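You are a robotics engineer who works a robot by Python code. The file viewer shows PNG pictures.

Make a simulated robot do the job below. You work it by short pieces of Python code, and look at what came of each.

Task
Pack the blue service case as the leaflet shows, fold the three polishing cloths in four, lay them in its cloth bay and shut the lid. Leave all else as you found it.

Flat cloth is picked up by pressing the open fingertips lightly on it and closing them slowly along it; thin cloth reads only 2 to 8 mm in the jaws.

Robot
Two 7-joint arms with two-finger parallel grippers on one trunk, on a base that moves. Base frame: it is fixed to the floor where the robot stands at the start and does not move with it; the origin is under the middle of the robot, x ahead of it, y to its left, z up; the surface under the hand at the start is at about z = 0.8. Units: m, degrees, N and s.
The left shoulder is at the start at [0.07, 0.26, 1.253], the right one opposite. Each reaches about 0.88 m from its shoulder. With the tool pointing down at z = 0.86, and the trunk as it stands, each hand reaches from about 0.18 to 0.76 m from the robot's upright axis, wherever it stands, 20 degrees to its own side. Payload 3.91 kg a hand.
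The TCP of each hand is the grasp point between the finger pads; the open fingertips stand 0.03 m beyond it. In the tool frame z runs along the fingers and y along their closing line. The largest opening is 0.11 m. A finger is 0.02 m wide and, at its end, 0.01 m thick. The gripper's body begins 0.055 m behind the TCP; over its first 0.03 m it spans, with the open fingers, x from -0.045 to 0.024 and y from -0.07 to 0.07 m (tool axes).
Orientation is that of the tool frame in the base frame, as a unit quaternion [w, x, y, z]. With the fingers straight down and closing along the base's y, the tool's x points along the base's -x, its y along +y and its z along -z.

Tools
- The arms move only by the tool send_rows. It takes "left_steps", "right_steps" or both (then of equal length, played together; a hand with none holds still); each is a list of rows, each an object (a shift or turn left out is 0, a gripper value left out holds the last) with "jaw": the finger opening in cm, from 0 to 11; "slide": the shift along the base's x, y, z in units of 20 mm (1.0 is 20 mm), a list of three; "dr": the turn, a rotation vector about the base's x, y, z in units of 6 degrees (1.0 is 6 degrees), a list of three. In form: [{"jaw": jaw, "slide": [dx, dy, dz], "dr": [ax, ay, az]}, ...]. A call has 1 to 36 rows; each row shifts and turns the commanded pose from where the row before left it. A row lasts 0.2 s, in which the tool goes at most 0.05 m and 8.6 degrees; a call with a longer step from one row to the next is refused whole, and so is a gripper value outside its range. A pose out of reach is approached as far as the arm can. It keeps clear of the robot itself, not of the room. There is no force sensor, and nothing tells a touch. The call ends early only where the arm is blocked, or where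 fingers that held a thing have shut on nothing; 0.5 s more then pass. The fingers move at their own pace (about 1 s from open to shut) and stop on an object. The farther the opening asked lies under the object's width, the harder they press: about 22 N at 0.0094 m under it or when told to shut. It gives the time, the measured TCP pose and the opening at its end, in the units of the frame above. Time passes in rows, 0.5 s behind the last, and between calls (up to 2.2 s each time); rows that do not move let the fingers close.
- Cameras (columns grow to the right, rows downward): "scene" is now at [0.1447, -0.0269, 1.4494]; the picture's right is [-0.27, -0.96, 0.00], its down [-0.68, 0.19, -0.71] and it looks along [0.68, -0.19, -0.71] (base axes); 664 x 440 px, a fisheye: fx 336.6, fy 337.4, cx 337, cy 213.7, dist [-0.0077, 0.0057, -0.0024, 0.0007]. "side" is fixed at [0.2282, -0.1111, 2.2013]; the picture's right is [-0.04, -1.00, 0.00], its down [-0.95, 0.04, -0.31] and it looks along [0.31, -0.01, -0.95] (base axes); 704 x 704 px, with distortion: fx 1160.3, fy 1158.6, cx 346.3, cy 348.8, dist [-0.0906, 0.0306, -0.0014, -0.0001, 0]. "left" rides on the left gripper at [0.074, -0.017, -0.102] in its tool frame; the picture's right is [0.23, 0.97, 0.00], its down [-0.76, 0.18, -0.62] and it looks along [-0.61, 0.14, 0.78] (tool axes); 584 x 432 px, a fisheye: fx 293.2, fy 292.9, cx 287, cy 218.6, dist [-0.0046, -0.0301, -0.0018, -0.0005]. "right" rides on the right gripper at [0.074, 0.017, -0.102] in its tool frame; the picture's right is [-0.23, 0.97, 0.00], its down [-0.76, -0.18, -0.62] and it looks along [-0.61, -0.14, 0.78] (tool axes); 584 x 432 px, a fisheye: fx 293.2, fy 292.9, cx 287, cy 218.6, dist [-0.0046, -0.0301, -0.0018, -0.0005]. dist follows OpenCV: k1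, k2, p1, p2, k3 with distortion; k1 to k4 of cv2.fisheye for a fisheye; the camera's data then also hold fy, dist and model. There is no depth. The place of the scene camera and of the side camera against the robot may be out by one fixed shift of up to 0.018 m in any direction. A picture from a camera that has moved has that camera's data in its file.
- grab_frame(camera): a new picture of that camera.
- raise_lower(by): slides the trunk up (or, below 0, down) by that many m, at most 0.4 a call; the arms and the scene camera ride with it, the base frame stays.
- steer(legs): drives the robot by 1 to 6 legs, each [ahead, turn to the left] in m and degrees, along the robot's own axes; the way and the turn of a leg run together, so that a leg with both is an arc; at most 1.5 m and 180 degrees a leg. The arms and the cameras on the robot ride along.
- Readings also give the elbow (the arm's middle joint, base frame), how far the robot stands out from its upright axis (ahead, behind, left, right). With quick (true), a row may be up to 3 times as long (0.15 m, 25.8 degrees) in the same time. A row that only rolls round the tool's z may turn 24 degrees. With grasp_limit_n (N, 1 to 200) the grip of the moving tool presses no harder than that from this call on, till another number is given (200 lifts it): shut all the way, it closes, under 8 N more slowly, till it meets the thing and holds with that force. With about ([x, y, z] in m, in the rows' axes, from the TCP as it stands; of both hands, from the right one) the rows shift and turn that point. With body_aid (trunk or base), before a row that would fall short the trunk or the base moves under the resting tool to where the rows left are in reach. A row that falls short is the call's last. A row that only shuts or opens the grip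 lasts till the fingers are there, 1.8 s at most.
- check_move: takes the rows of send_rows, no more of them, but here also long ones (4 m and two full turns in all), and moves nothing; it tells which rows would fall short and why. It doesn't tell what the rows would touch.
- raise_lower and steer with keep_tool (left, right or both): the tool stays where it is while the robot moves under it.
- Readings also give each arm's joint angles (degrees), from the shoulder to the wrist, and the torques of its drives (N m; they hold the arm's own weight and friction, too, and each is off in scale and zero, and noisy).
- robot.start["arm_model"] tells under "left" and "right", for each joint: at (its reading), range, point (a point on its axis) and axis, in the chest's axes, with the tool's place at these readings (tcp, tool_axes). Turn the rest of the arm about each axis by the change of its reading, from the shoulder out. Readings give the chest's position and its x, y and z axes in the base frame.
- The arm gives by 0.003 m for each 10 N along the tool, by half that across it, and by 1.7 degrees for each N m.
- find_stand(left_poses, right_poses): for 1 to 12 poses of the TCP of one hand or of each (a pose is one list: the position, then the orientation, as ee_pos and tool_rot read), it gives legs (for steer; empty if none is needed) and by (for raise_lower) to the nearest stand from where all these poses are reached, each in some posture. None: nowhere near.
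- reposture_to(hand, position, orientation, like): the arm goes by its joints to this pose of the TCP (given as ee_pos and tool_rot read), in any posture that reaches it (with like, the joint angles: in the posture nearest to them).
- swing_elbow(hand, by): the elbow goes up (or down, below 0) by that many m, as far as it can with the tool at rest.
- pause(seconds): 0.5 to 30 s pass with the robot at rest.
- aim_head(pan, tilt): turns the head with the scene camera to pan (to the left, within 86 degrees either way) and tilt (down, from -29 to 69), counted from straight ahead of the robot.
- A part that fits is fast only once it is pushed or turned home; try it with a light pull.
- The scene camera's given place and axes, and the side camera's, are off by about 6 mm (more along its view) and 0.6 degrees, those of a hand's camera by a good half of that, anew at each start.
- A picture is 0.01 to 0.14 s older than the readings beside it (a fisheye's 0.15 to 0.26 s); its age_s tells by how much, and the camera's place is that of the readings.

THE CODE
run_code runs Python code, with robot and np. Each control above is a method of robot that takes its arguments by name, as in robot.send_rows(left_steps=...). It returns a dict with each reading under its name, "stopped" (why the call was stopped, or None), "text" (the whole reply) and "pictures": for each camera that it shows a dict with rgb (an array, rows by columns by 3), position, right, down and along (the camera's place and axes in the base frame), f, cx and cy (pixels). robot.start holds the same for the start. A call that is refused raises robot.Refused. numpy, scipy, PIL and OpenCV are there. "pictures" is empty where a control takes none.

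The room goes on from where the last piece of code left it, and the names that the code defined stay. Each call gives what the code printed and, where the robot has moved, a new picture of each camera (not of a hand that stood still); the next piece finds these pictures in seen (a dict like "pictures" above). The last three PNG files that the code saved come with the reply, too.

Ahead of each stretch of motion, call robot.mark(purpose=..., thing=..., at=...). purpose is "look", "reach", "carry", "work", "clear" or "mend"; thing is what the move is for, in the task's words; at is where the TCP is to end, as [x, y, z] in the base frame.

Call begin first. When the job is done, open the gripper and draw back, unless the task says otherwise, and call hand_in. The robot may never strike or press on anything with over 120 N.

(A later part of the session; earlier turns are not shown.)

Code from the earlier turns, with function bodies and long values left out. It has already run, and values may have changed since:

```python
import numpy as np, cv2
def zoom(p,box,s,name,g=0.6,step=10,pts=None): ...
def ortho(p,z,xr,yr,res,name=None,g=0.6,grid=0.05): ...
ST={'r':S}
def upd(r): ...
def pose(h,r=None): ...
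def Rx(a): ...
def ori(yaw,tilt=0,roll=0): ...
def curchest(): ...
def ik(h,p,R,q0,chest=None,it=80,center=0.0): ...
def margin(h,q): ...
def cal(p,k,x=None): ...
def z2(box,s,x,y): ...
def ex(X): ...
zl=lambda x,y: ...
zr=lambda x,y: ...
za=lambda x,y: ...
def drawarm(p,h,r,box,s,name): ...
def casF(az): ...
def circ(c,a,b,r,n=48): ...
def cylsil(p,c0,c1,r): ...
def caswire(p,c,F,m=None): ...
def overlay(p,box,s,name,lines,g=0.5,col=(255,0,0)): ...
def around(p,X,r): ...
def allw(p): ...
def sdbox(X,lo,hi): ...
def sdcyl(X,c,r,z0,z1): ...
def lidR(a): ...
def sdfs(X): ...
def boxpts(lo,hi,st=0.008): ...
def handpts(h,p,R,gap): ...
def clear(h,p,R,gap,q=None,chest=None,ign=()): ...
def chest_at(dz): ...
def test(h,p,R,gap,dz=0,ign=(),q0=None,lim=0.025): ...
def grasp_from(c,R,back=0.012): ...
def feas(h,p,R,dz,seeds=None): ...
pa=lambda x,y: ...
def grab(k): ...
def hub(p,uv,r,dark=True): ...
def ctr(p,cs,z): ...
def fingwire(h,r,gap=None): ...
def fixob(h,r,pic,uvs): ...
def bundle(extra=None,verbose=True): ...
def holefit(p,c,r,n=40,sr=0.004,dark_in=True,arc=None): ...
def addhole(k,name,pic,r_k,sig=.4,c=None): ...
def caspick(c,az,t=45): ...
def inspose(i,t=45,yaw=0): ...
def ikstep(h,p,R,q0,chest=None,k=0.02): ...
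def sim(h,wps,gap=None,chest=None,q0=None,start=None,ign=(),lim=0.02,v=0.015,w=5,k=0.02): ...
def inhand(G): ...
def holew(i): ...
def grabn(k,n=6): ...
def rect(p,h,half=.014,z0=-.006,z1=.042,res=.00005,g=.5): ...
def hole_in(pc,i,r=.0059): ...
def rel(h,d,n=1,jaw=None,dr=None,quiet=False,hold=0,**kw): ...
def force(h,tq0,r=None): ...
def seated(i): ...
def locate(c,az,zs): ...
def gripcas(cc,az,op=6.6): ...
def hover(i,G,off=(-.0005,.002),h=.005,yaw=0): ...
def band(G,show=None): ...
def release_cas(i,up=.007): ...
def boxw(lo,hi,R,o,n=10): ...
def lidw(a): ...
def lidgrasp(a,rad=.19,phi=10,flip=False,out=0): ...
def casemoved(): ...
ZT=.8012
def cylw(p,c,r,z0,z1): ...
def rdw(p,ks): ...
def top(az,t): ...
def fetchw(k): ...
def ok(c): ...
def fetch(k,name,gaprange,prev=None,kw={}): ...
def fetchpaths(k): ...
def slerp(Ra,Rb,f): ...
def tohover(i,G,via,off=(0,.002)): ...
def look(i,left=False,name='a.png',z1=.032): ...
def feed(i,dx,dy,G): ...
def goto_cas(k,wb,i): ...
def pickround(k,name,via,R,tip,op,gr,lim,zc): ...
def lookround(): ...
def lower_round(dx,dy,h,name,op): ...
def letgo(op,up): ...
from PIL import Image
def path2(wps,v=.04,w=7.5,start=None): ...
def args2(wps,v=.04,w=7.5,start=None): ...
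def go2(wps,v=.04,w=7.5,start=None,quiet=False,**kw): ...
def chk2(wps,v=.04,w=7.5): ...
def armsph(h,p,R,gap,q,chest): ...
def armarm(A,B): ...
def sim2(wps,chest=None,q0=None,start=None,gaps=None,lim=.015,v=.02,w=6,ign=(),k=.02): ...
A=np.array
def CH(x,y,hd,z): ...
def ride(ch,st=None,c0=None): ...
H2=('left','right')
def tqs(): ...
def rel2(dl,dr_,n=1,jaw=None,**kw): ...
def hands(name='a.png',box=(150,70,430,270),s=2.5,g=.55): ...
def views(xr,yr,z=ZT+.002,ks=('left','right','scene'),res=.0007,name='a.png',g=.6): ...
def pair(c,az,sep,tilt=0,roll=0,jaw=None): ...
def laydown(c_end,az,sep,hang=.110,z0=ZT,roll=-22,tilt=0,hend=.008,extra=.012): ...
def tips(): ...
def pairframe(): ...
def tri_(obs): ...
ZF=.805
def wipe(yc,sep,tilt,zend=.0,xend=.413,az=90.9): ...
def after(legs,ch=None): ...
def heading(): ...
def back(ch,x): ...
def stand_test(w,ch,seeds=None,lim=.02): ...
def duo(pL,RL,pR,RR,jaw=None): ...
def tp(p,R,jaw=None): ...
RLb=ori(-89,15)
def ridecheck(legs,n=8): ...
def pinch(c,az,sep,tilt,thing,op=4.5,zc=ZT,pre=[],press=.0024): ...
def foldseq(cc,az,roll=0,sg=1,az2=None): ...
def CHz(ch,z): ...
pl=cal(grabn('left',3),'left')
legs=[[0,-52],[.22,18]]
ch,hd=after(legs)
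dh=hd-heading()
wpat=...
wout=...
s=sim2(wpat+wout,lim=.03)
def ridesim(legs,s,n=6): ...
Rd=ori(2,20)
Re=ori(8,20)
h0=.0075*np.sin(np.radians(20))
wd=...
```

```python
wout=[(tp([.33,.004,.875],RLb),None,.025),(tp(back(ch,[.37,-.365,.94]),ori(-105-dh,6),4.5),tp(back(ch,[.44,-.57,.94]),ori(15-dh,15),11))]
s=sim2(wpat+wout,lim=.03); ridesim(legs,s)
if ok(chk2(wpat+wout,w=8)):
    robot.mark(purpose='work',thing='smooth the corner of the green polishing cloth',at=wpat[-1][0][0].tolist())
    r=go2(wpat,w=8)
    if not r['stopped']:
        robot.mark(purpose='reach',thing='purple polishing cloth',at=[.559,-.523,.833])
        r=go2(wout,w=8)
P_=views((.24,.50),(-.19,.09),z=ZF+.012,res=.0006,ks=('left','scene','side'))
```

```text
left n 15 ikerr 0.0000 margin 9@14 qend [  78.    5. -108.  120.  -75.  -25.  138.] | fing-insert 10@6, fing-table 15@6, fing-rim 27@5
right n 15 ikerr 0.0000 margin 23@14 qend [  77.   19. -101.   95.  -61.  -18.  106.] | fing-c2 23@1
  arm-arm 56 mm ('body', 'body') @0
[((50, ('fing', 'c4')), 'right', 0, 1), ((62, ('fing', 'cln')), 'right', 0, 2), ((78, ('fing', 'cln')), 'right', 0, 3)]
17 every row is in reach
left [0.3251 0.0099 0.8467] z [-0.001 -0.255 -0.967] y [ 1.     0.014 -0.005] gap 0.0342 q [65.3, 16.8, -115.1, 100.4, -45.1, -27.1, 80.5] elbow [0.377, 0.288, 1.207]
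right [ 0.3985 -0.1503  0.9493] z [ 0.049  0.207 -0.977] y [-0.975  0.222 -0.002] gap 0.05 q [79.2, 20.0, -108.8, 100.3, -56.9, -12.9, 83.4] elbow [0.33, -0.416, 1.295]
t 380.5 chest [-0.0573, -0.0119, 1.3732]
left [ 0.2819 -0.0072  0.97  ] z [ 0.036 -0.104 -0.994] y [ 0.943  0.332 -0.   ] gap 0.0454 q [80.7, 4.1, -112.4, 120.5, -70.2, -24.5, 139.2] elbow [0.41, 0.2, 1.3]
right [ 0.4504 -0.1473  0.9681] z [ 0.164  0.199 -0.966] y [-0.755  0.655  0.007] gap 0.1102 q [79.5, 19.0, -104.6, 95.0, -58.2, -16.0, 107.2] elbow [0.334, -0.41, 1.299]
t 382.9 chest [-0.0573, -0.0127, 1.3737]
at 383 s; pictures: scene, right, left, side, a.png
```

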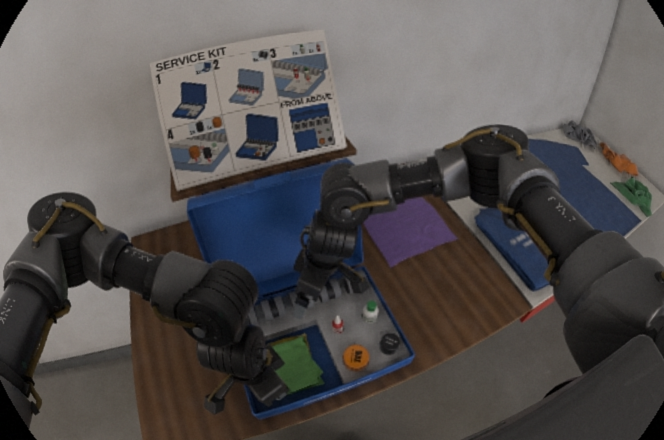

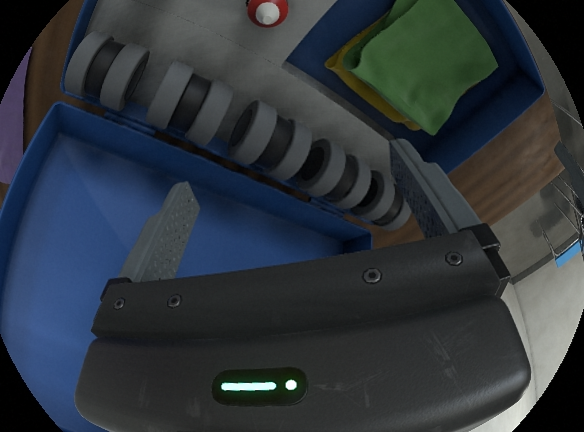

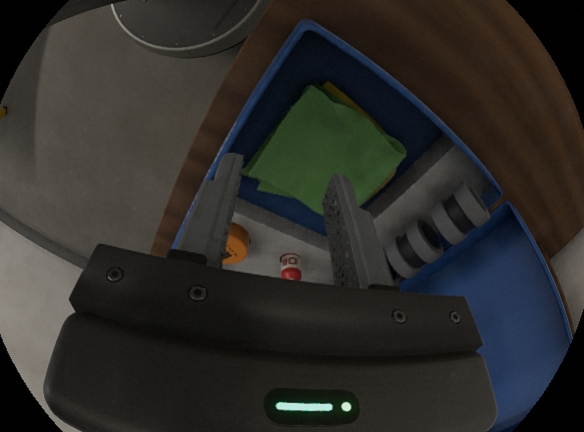

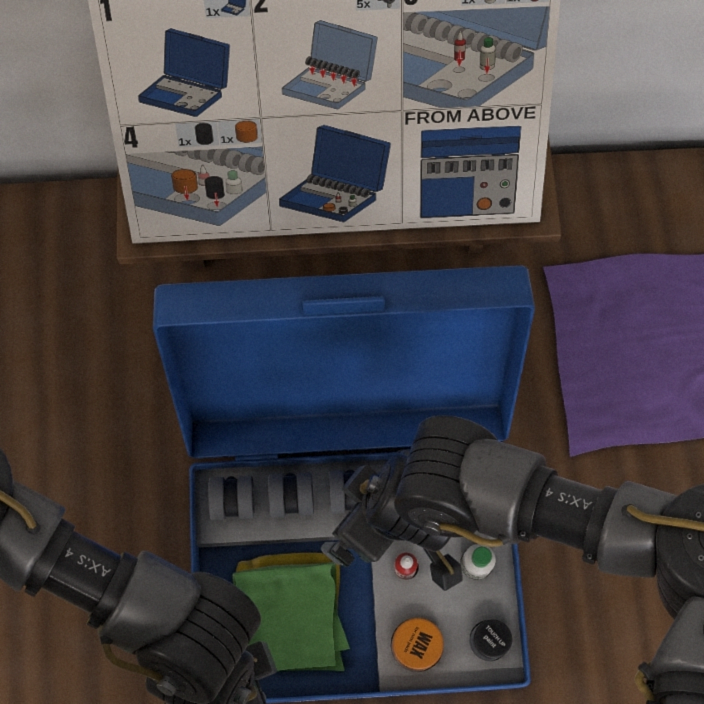

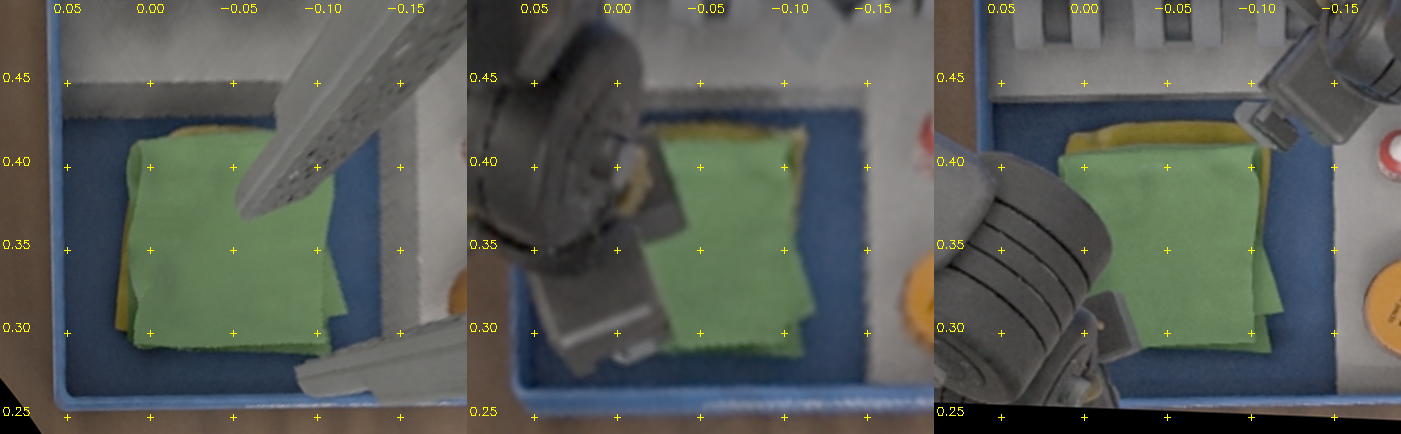

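```python
if ridecheck(legs)>15:
    r=upd(robot.steer(legs=legs)); print(r['stopped'],heading(),curchest()[0],tips())
P_=views((.45,.85),(-.72,-.33),ks=('right','scene','side'),res=.0008)
```

```text
[((49, ('fing', 'c4')), 'right', 0, 1), ((54, ('fing', 'oil')), 'right', 0, 2), ((61, ('fing', 'cln')), 'right', 0, 3)]
None -40.49812854468699 [ 0.0846 -0.1798  1.3737] {'left': array([ 0.3664, -0.3708,  0.9407]), 'right': array([ 0.4336, -0.5768,  0.94  ])}
at 388 s; pictures: scene, right, left, side, a.png
```

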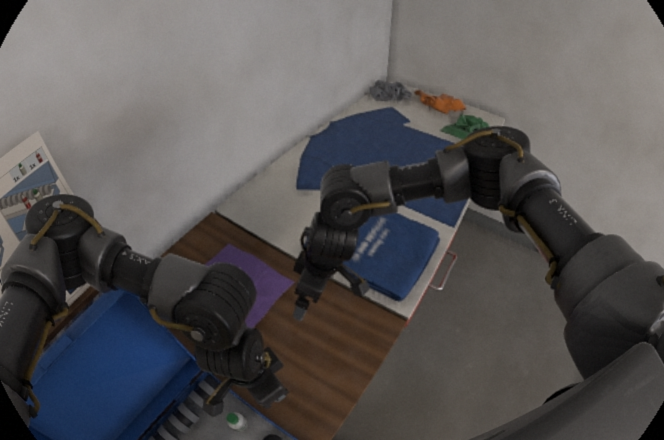

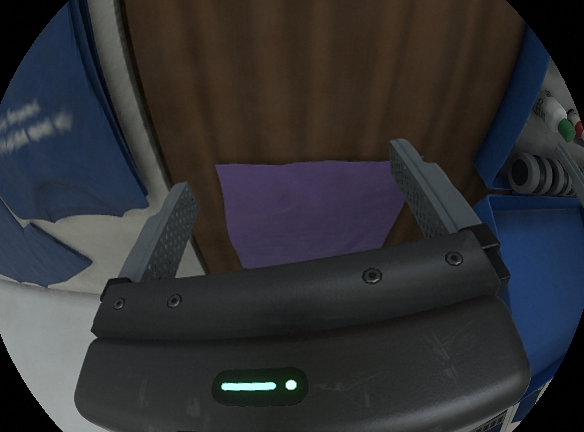

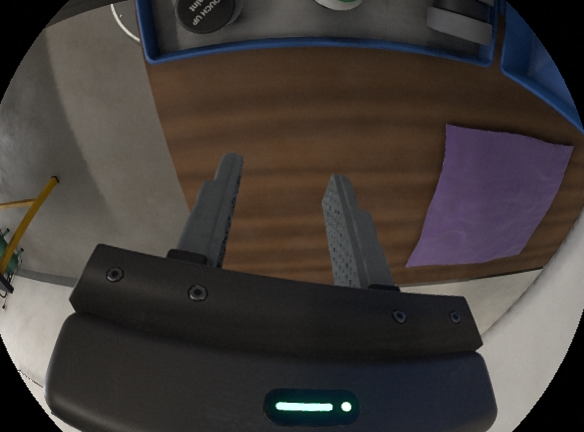

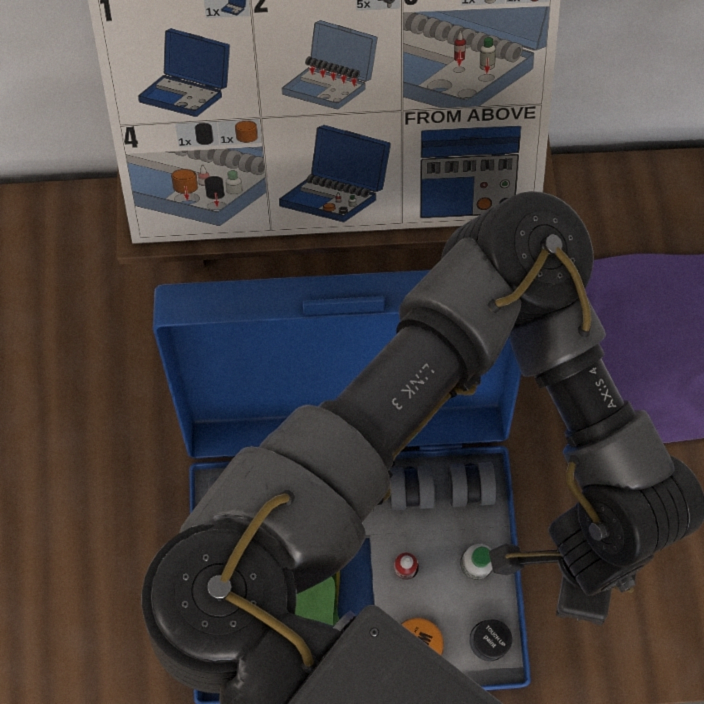

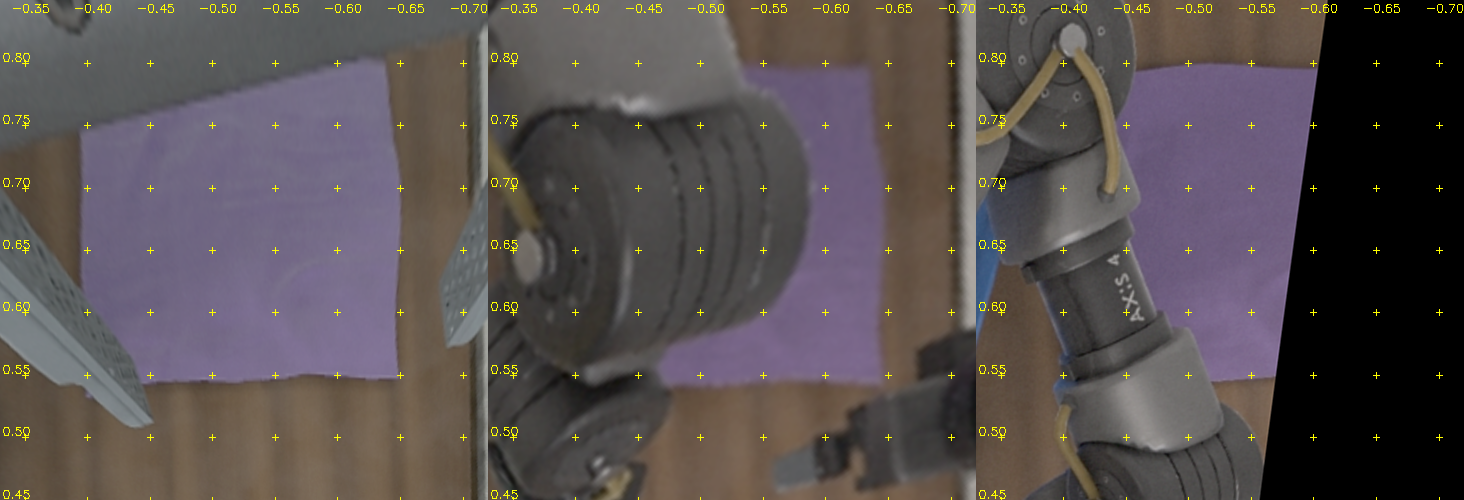

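```python
Rd=ori(2.5,20); h0=.0075*np.sin(np.radians(20))
w=[(None,tp([.565,-.523,ZT+.04],Rd,11)),(None,tp([.570,-.523,ZT+h0+.006],Rd),.015),(None,tp([.570,-.523,ZT+h0-.002],Rd),.004)]
Re=ori(7,20)
s=sim2(w+[(None,tp([.322,-.503,ZT+h0],Re))],lim=.04)
if ok(chk2(w+[(None,tp([.322,-.503,ZT+h0],Re))],w=8)):
    r=go2(w,w=8); lag=pose('right')[0]-w[-1][1][0]; print(tips(),lag)
    if not r['stopped'] and lag[2]>.0015:
        robot.mark(purpose='work',thing='slide the purple polishing cloth closer',at=[.312,-.504,.833])
        r=rel('right',[-.248,.02,.0006],15,dr=[0,0,4.5]); print(tips())
P_=views((.26,.62),(-.68,-.32),ks=('right','left','scene'),res=.0007)
```

```text
left n 25 ikerr 0.0000 margin 14@0 qend [  83.    3. -115.  121.  -67.  -24.  139.] | 
right n 25 ikerr 0.0000 margin 15@11 qend [  52.   27. -103.  105.  -41.  -46.   97.] | fing-table -3@11
  arm-arm 47 mm ('body', 'wrist') @16
17 every row is in reach
left [ 0.368  -0.3675  0.9703] z [-0.027 -0.106 -0.994] y [ 0.965 -0.263  0.002] gap 0.0454 q [80.6, 4.3, -112.4, 120.5, -70.2, -24.5, 139.0] elbow [0.591, -0.27, 1.3]
right [ 0.5608 -0.5235  0.8329] z [ 0.346  0.02  -0.938] y [-0.045  0.999  0.004] gap 0.1102 q [63.1, -7.8, -108.1, 43.3, -40.8, -11.3, 96.6] elbow [0.27, -0.574, 1.198]
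t 390.6 chest [0.0844, -0.1797, 1.3739]
{'left': array([ 0.3672, -0.3707,  0.9405]), 'right': array([ 0.5712, -0.5229,  0.8048])} [ 0.0011 -0.0001  0.0029]
right [ 0.3151 -0.5039  0.8331] z [ 0.343  0.044 -0.938] y [-0.118  0.993  0.003] gap 0.1102 q [60.3, 24.1, -115.8, 104.9, -34.2, -43.1, 104.2] elbow [0.117, -0.718, 1.185]
t 394.1 chest [0.0851, -0.18, 1.3739]
{'left': array([ 0.3677, -0.3711,  0.9405]), 'right': array([ 0.3254, -0.5026,  0.8049])}
at 394 s; pictures: scene, right, side, a.png
```

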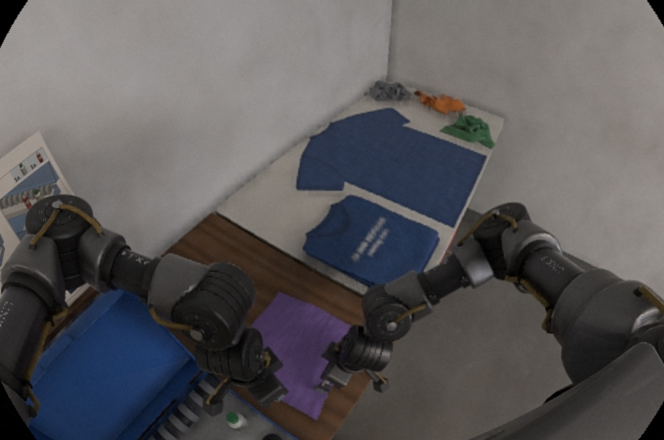

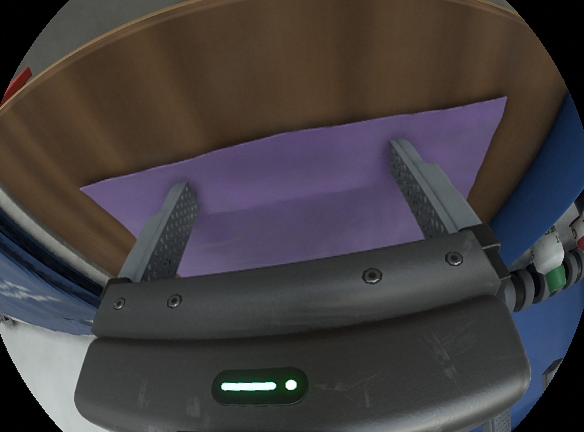

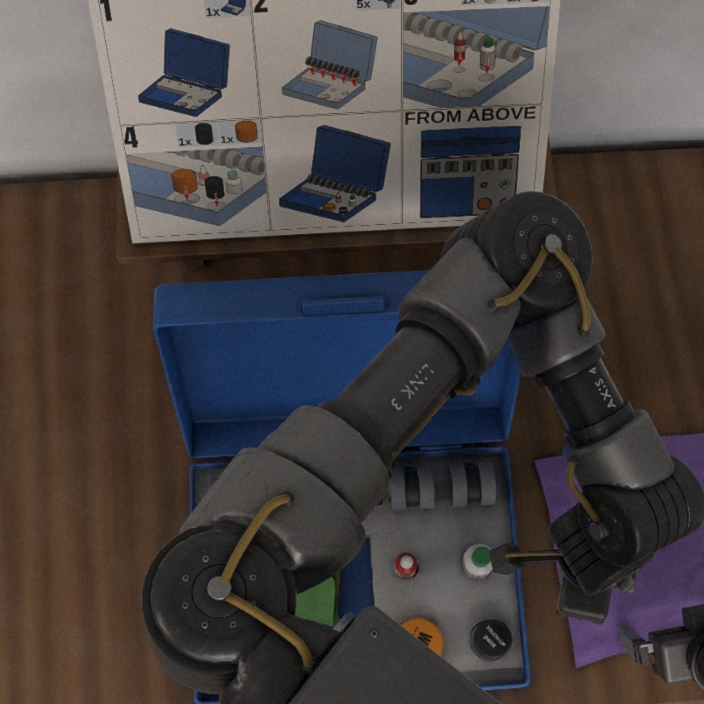

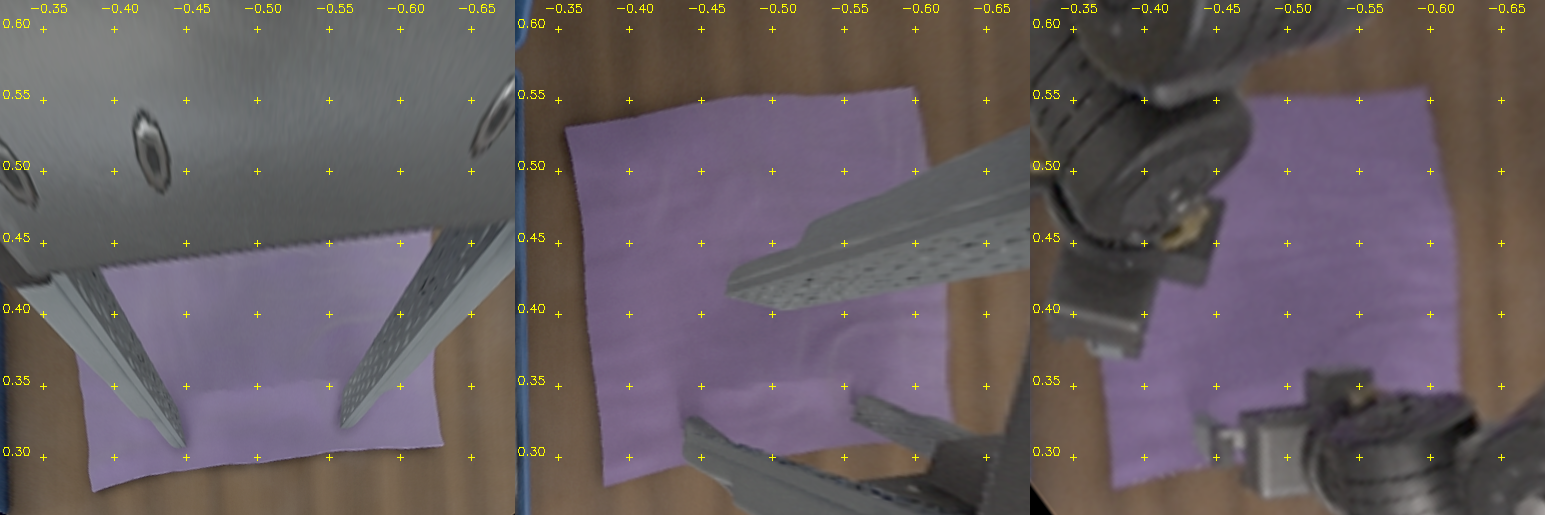

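```python
t=tips()['right']; C1=[.4212,-.4942]; AZ=96.7
pre=[(None,tp(t+[.002,0,.022],ori(7,20)),.012),(tp([.39,-.385,.905],ori(-92,3)),tp([.385,-.565,ZT+.055],ori(52,10),4.5)),pair([*C1,ZT+.05],AZ,.199,0,0,4.5)]
robot.mark(purpose='reach',thing='purple polishing cloth',at=[.433,-.593,.831])
s=sim2(pre+[pair([*C1,ZT],AZ,.199)],lim=.04)
if ok(chk2(pre,w=8)):
    r=go2(pre,w=8)
    if not r['stopped']: r=pinch(C1,AZ,.199,0,'purple polishing cloth',press=.002)
P_=views((.26,.60),(-.67,-.32)); hands('b.png')
```

```text
left n 21 ikerr 0.0000 margin 14@0 qend [  65.    4. -115.   87.  -63.  -24.  131.] | fing-table 0@20, fore-lid 30@20
right n 21 ikerr 0.0000 margin 25@20 qend [  70.    2. -119.   59.  -55.   -3.   14.] | fing-table 0@20
  arm-arm 46 mm ('j5', 'j5') @17
14 every row is in reach
left [ 0.4099 -0.3955  0.8806] z [-0.003 -0.    -1.   ] y [ 0.993  0.116 -0.003] gap 0.0454 q [71.7, 4.0, -114.7, 96.4, -66.0, -21.0, 139.0] elbow [0.577, -0.261, 1.242]
right [ 0.431  -0.5934  0.8772] z [ 0.003 -0.003 -1.   ] y [-0.993 -0.12  -0.003] gap 0.045 q [79.3, 2.9, -125.6, 70.9, -52.4, 0.5, 24.3] elbow [0.254, -0.659, 1.286]
t 397.8 chest [0.0859, -0.1804, 1.3737]
left n 4 ikerr 0.0000 margin 19@0 qend [  65.    4. -115.   87.  -63.  -24.  130.] | fing-table -2@3
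right n 4 ikerr 0.0000 margin 22@0 qend [  71.    1. -123.   59.  -53.   -1.   16.] | fing-table -2@3
  arm-arm 42 mm ('j5', 'j5') @0
5 every row is in reach
left lag [ 0.2 -0.8  2.2] tip [ 0.4098 -0.3963  0.8014]
right lag [0.1 0.1 2. ] tip [ 0.4329 -0.5929  0.8012]
None 407.0 gaps 0.0022 0.0029
at 407 s; pictures: scene, right, left, side, a.png, b.png
```

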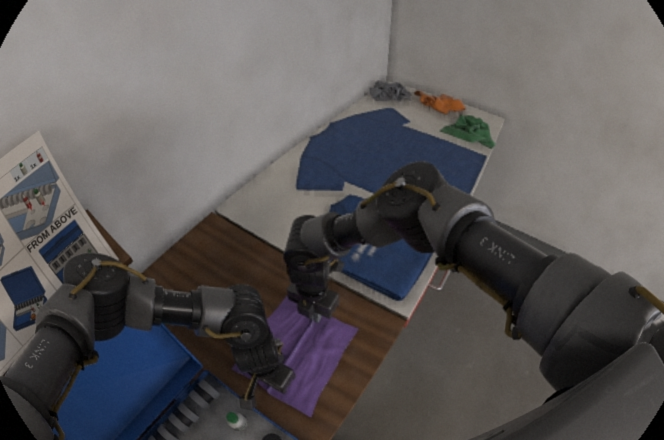

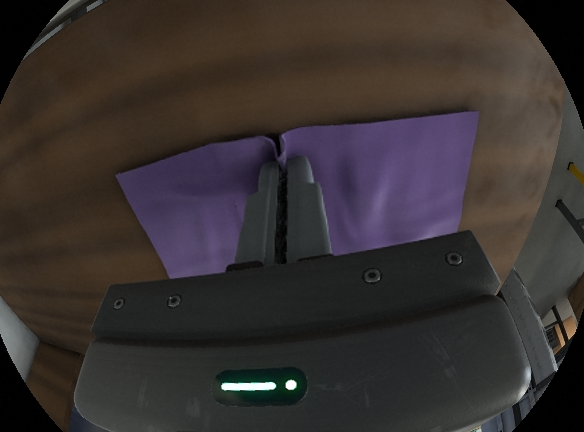

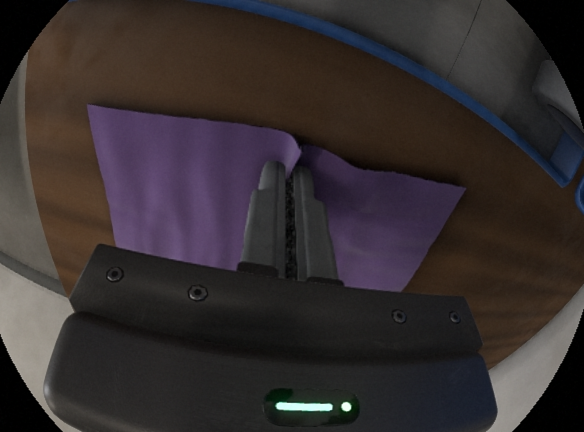

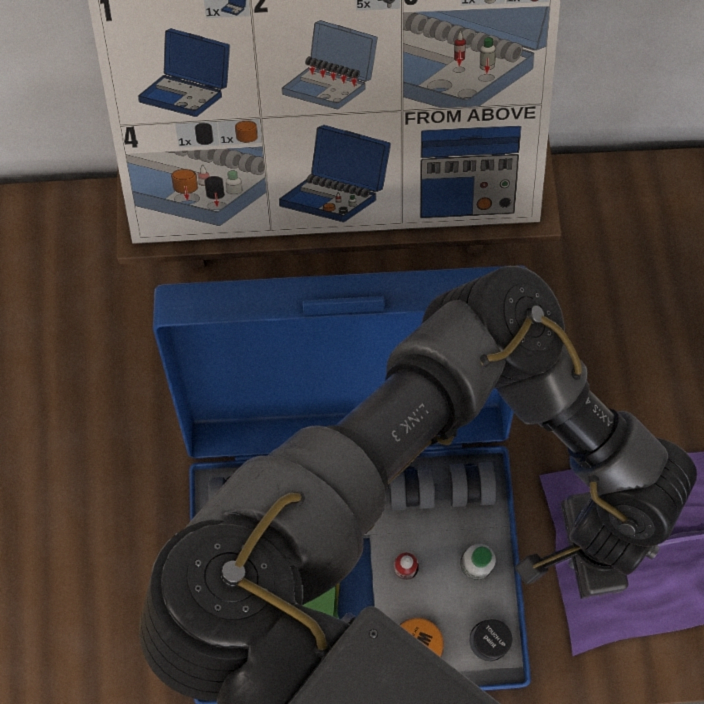

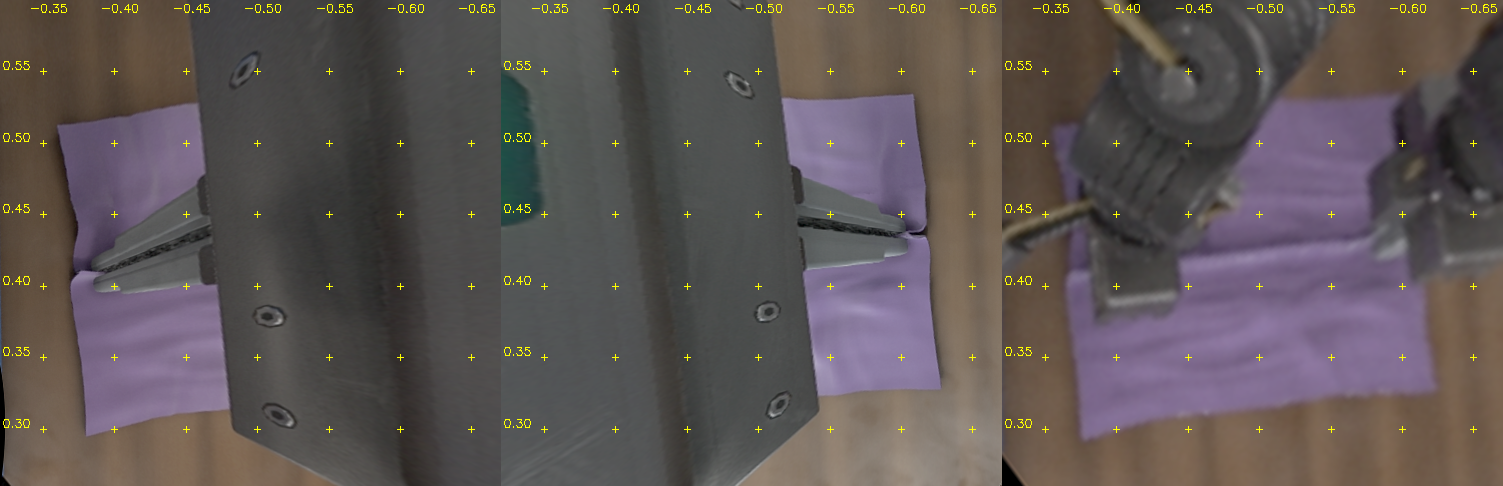

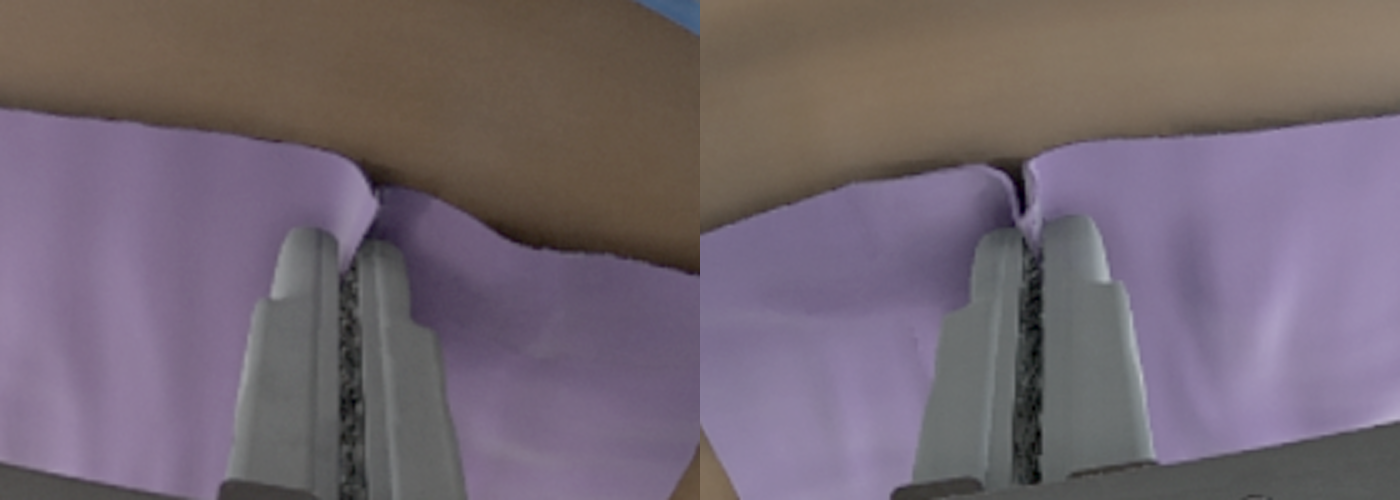

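```python
SEP=.1982; AZ2=96
wl=laydown([.368,-.498],AZ2,SEP+.001,roll=-17)
w=[pair([*C1,ZT+.03],AZ,SEP)+(.012,),pair([.44,-.492,ZT+.08],AZ,SEP)+(.02,),pair([.478,-.487,ZT+.124],AZ2,SEP+.001)+(.02,),wl[0][:2]+(.008,),(None,None)]+wl[1:]
w2=[pair([.356,-.499,ZT+.022],AZ2,SEP,0,-17,3.2)+(.012,),pair([.375,-.497,ZT+.05],AZ2-17,.19,4,-8,4.5),pair([.40,-.495,ZT+.06],AZ2-57,.14,10,0),pair([.414,-.494,ZT+.05],AZ2-90,.074,15)]
s=sim2(w,lim=.04); sim2(w2,**s,lim=.04)
if ok(chk2(w)):
    robot.mark(purpose='work',thing='fold the purple polishing cloth in half',at=w[-1][1][0].tolist())
    r=go2(w)
P_=views((.28,.56),(-.67,-.32))
a=zoom(P_['left'],(270,110,450,230),4,'b.png',g=.5); b=zoom(P_['right'],(130,100,310,220),4,'b.png',g=.4)
Image.fromarray(np.hstack([a,b])).save('b.png')
```

```text
left n 21 ikerr 0.0000 margin 5@20 qend [  64.  -15. -123.   84.  -79.  -31.  156.] | fing-table 5@20
right n 21 ikerr 0.0000 margin 18@9 qend [  65.   24. -112.   89.  -39.  -26.    9.] | fing-table 5@20
  arm-arm 41 mm ('j5', 'j5') @0
left n 18 ikerr 0.0000 margin 2@0 qend [  75.   -0. -118.   67.  -52.   10.   27.] | fing-table 14@0
right n 18 ikerr 0.0000 margin 19@11 qend [ 58.  18. -95. 100. -64. -40. 114.] | fing-table 14@0
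  arm-arm 38 mm ('body', 'body') @17
25 every row is in reach
left [ 0.3493 -0.3999  0.8355] z [ 0.287  0.027 -0.958] y [0.952 0.106 0.288] gap 0.0022 q [64.2, -15.8, -124.5, 84.6, -77.4, -30.3, 156.3] elbow [0.464, -0.329, 1.202]
right [ 0.3692 -0.5988  0.8361] z [ 0.29   0.031 -0.957] y [-0.952 -0.094 -0.291] gap 0.0029 q [71.3, 21.2, -123.3, 89.8, -32.6, -22.6, 15.5] elbow [0.153, -0.728, 1.241]
t 413.2 chest [0.0857, -0.1801, 1.3734]
at 413 s; pictures: scene, right, left, side, a.png, b.png
```

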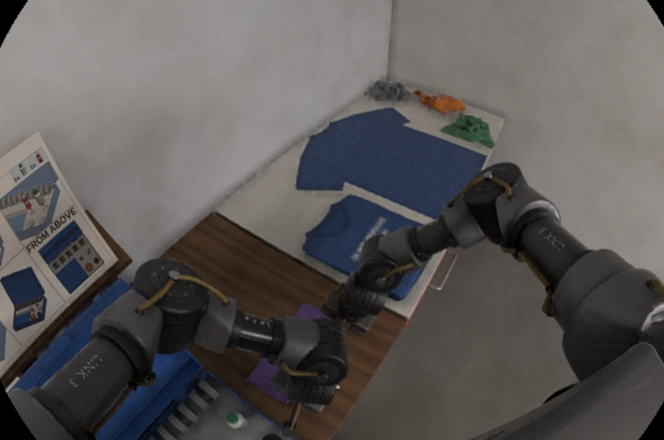

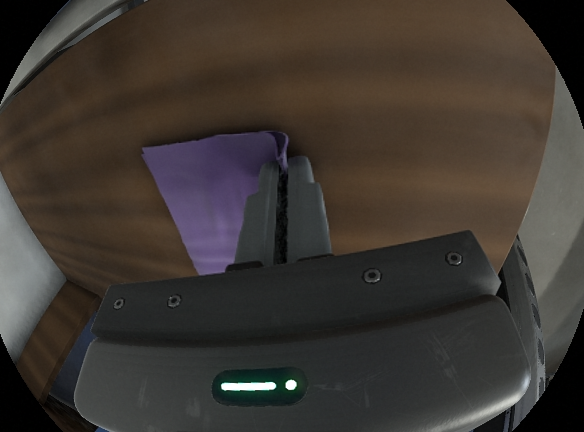

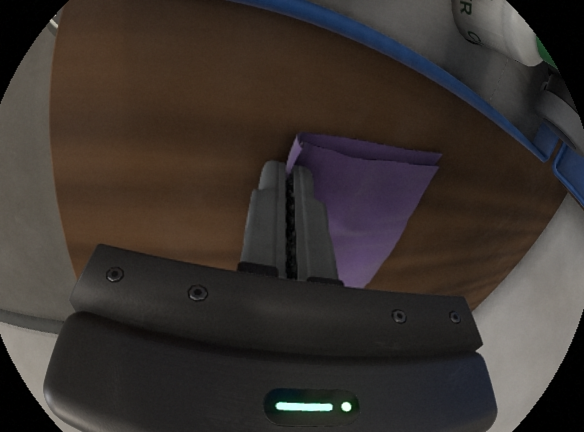

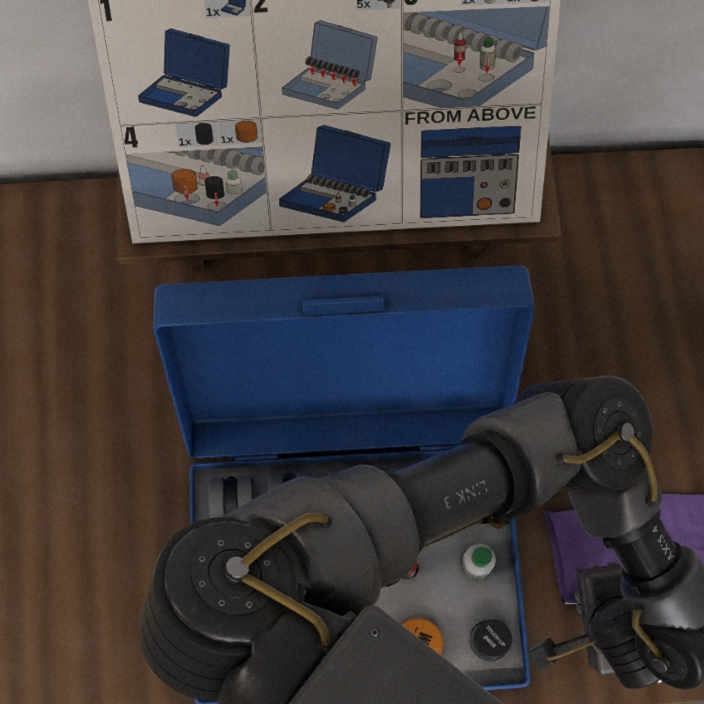

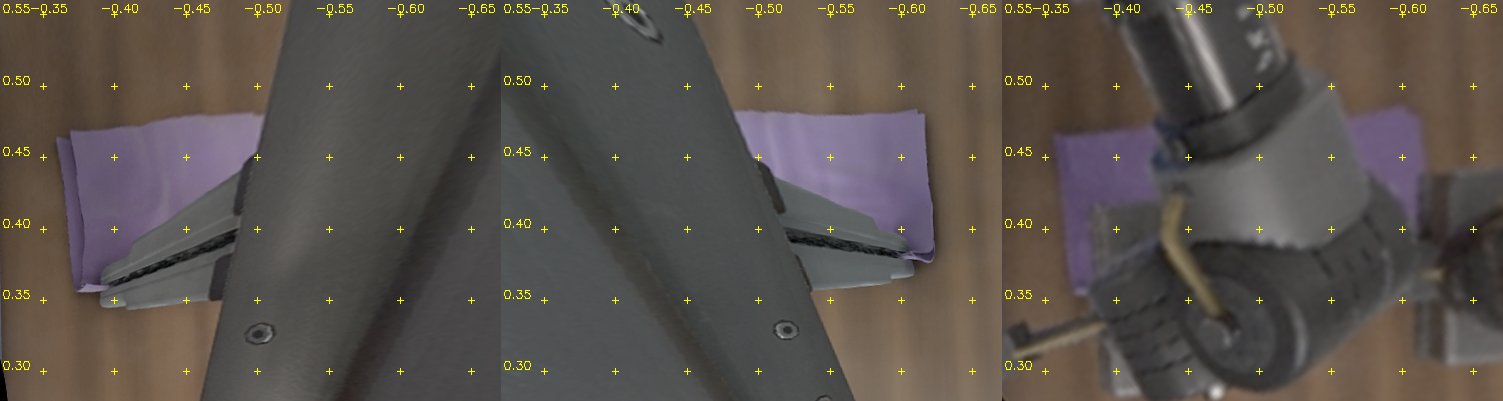

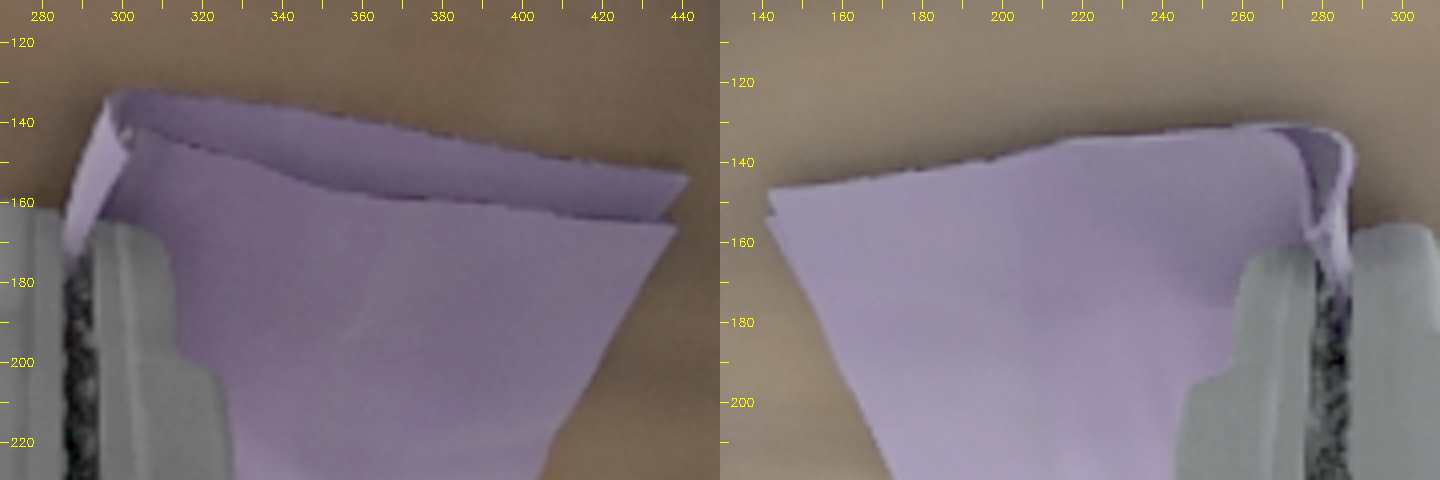

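```python
w=[pair([.356,-.499,ZT+.022],AZ2,SEP,0,-17,3.2)+(.012,),pair([.375,-.497,ZT+.05],AZ2-17,.19,4,-8,5.4),pair([.40,-.495,ZT+.06],AZ2-57,.14,10,0),pair([.416,-.494,ZT+.05],AZ2-90,.072,15)]
s=sim2(w,gaps={'left':.03,'right':.03},lim=.04)
if ok(chk2(w,w=8)):
    robot.mark(purpose='clear',thing='purple polishing cloth',at=w[0][1][0].tolist())
    r=upd(robot.send_rows(left_steps=[{'jaw':2.4}],right_steps=[{'jaw':2.4}]))
    robot.mark(purpose='reach',thing='purple polishing cloth, middle of the strip',at=w[-1][1][0].tolist())
    r=go2(w,w=8)
    P_=views((.28,.56),(-.67,-.32),z=ZT+.004)
```

```text
left n 19 ikerr 0.0000 margin 2@1 qend [  75.   -0. -118.   68.  -52.   10.   27.] | fing-table 6@0
right n 19 ikerr 0.0000 margin 22@18 qend [ 60.  17. -98. 100. -62. -39. 116.] | fing-table 6@0
  arm-arm 36 mm ('body', 'body') @18
16 every row is in reach
left [ 0.4602 -0.4889  0.8804] z [-0.255 -0.026 -0.967] y [ 0.109 -0.994 -0.002] gap 0.0544 q [79.2, -2.1, -127.7, 70.0, -43.3, 14.1, 34.1] elbow [0.562, -0.295, 1.285]
right [ 0.3721 -0.4984  0.8801] z [ 0.255  0.031 -0.967] y [-0.105  0.994  0.004] gap 0.054 q [64.5, 16.1, -104.9, 100.2, -57.3, -35.8, 118.5] elbow [0.173, -0.697, 1.207]
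t 418.2 chest [0.0854, -0.1805, 1.3741]
at 418 s; pictures: scene, right, left, side, a.png
```

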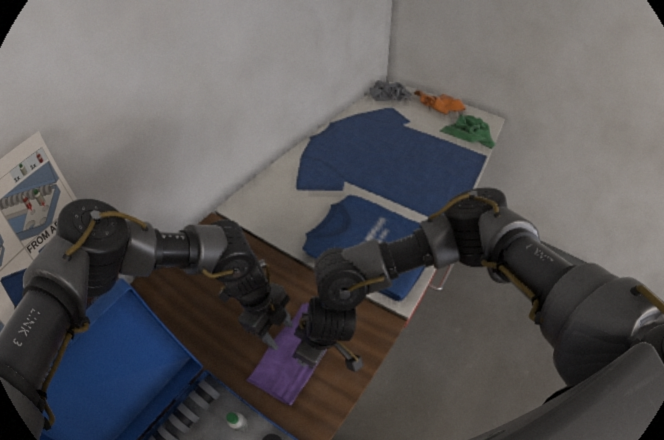

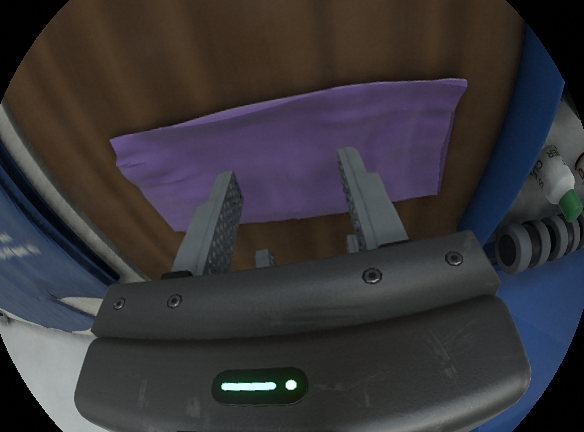

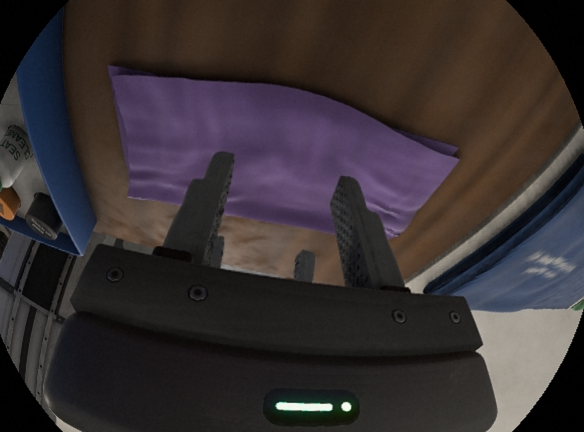

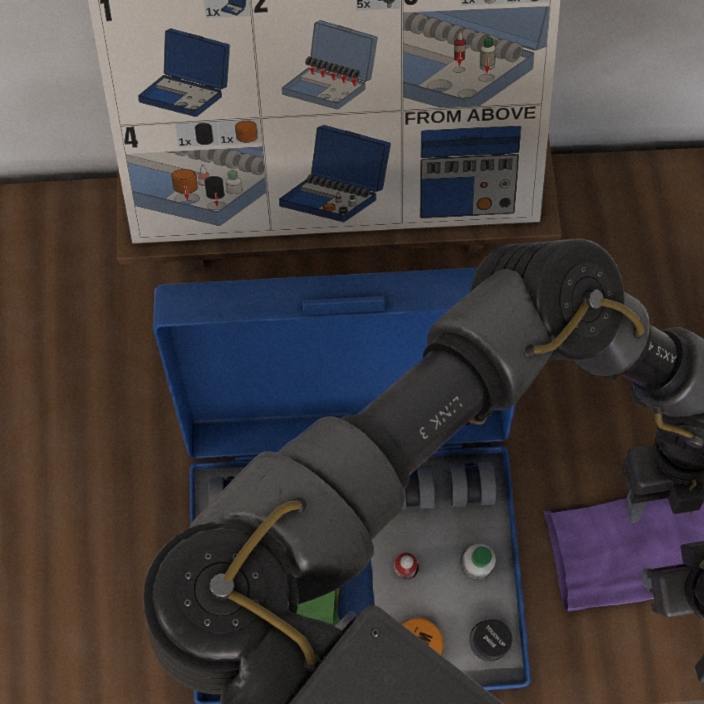

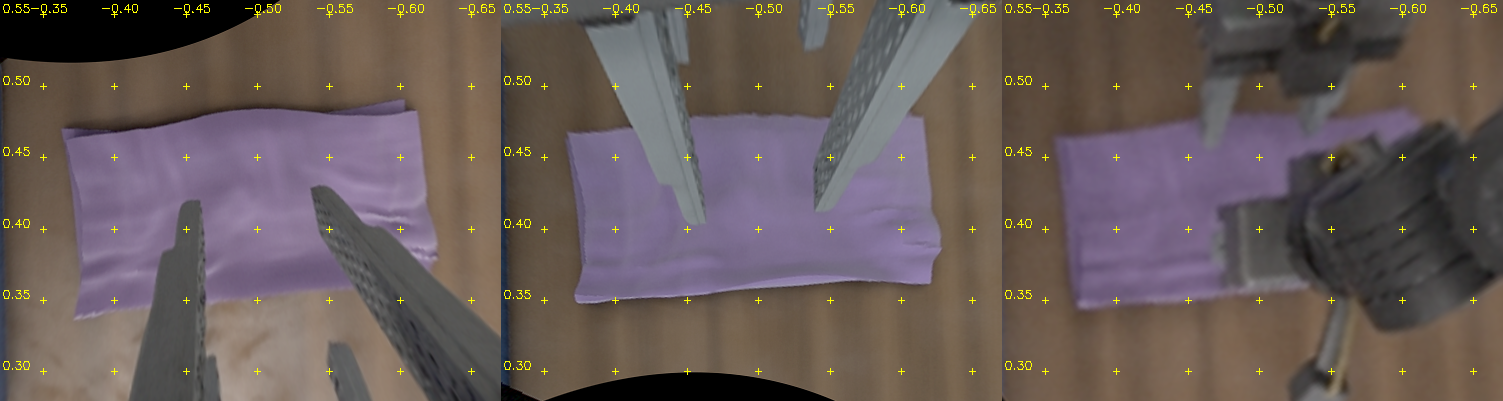

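```python
def pinch(c,az,sep,tilt,thing,op=4.5,zc=ZT,pre=[],press=.0024):
    h0=.0075*np.sin(np.radians(tilt)); P=lambda z:pair([c[0],c[1],zc+h0+z],az,sep,tilt,0,op)
    w=pre+[P(.02),P(.005)+(.01,),P(-press)+(.004,)]
    sim2(w)
    if not ok(chk2(w,w=8)): return
    robot.mark(purpose='reach',thing=thing,at=w[-1][1][0].tolist())
    r=go2(w,w=8,quiet=True)
    if r['stopped']: return
    lag={}
    for h,x in zip(H2,w[-1]): p,R=pose(h); lag[h]=p-x[0]; print(h,'lag',((p-x[0])*1000).round(1),'tip',(p+R[:,2]*.03).round(4))
    if min(l[2] for l in lag.values())<.0012: print('contact unsure'); return
    robot.mark(purpose='work',thing='pinch the '+thing,at=w[-1][1][0].tolist())
    rows=[{'jaw':float(round(j,2))} for j in list(np.arange(op-.5,.85,-.5))+[0]]
    r=upd(robot.send_rows(left_steps=rows,right_steps=rows)); print(r['stopped'],r['t'],'gaps',r['left_finger_gap'],r['right_finger_gap'])
    return r
C2=[.4165,-.495]; S2=.068
r=pinch(C2,3.8,S2,15,'purple polishing cloth',op=5.4)
P_=views((.28,.56),(-.67,-.32)); hands('b.png',box=(100,40,480,270),s=2)
```

```text
left n 4 ikerr 0.0000 margin 18@3 qend [  71.   -5. -126.   56.  -46.   15.   23.] | fing-table -3@3
right n 4 ikerr 0.0000 margin 28@0 qend [  58.   15. -105.   92.  -50.  -38.  110.] | fing-table -3@3
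  arm-arm 32 mm ('body', 'body') @1
5 every row is in reach
left lag [-0.3 -0.8  4. ] tip [ 0.4501 -0.4936  0.8047]
right lag [0.6 0.1 3.7] tip [ 0.3834 -0.4972  0.8045]
None 424.3 gaps 0.0104 0.0097
at 424 s; pictures: scene, right, left, side, a.png, b.png
```

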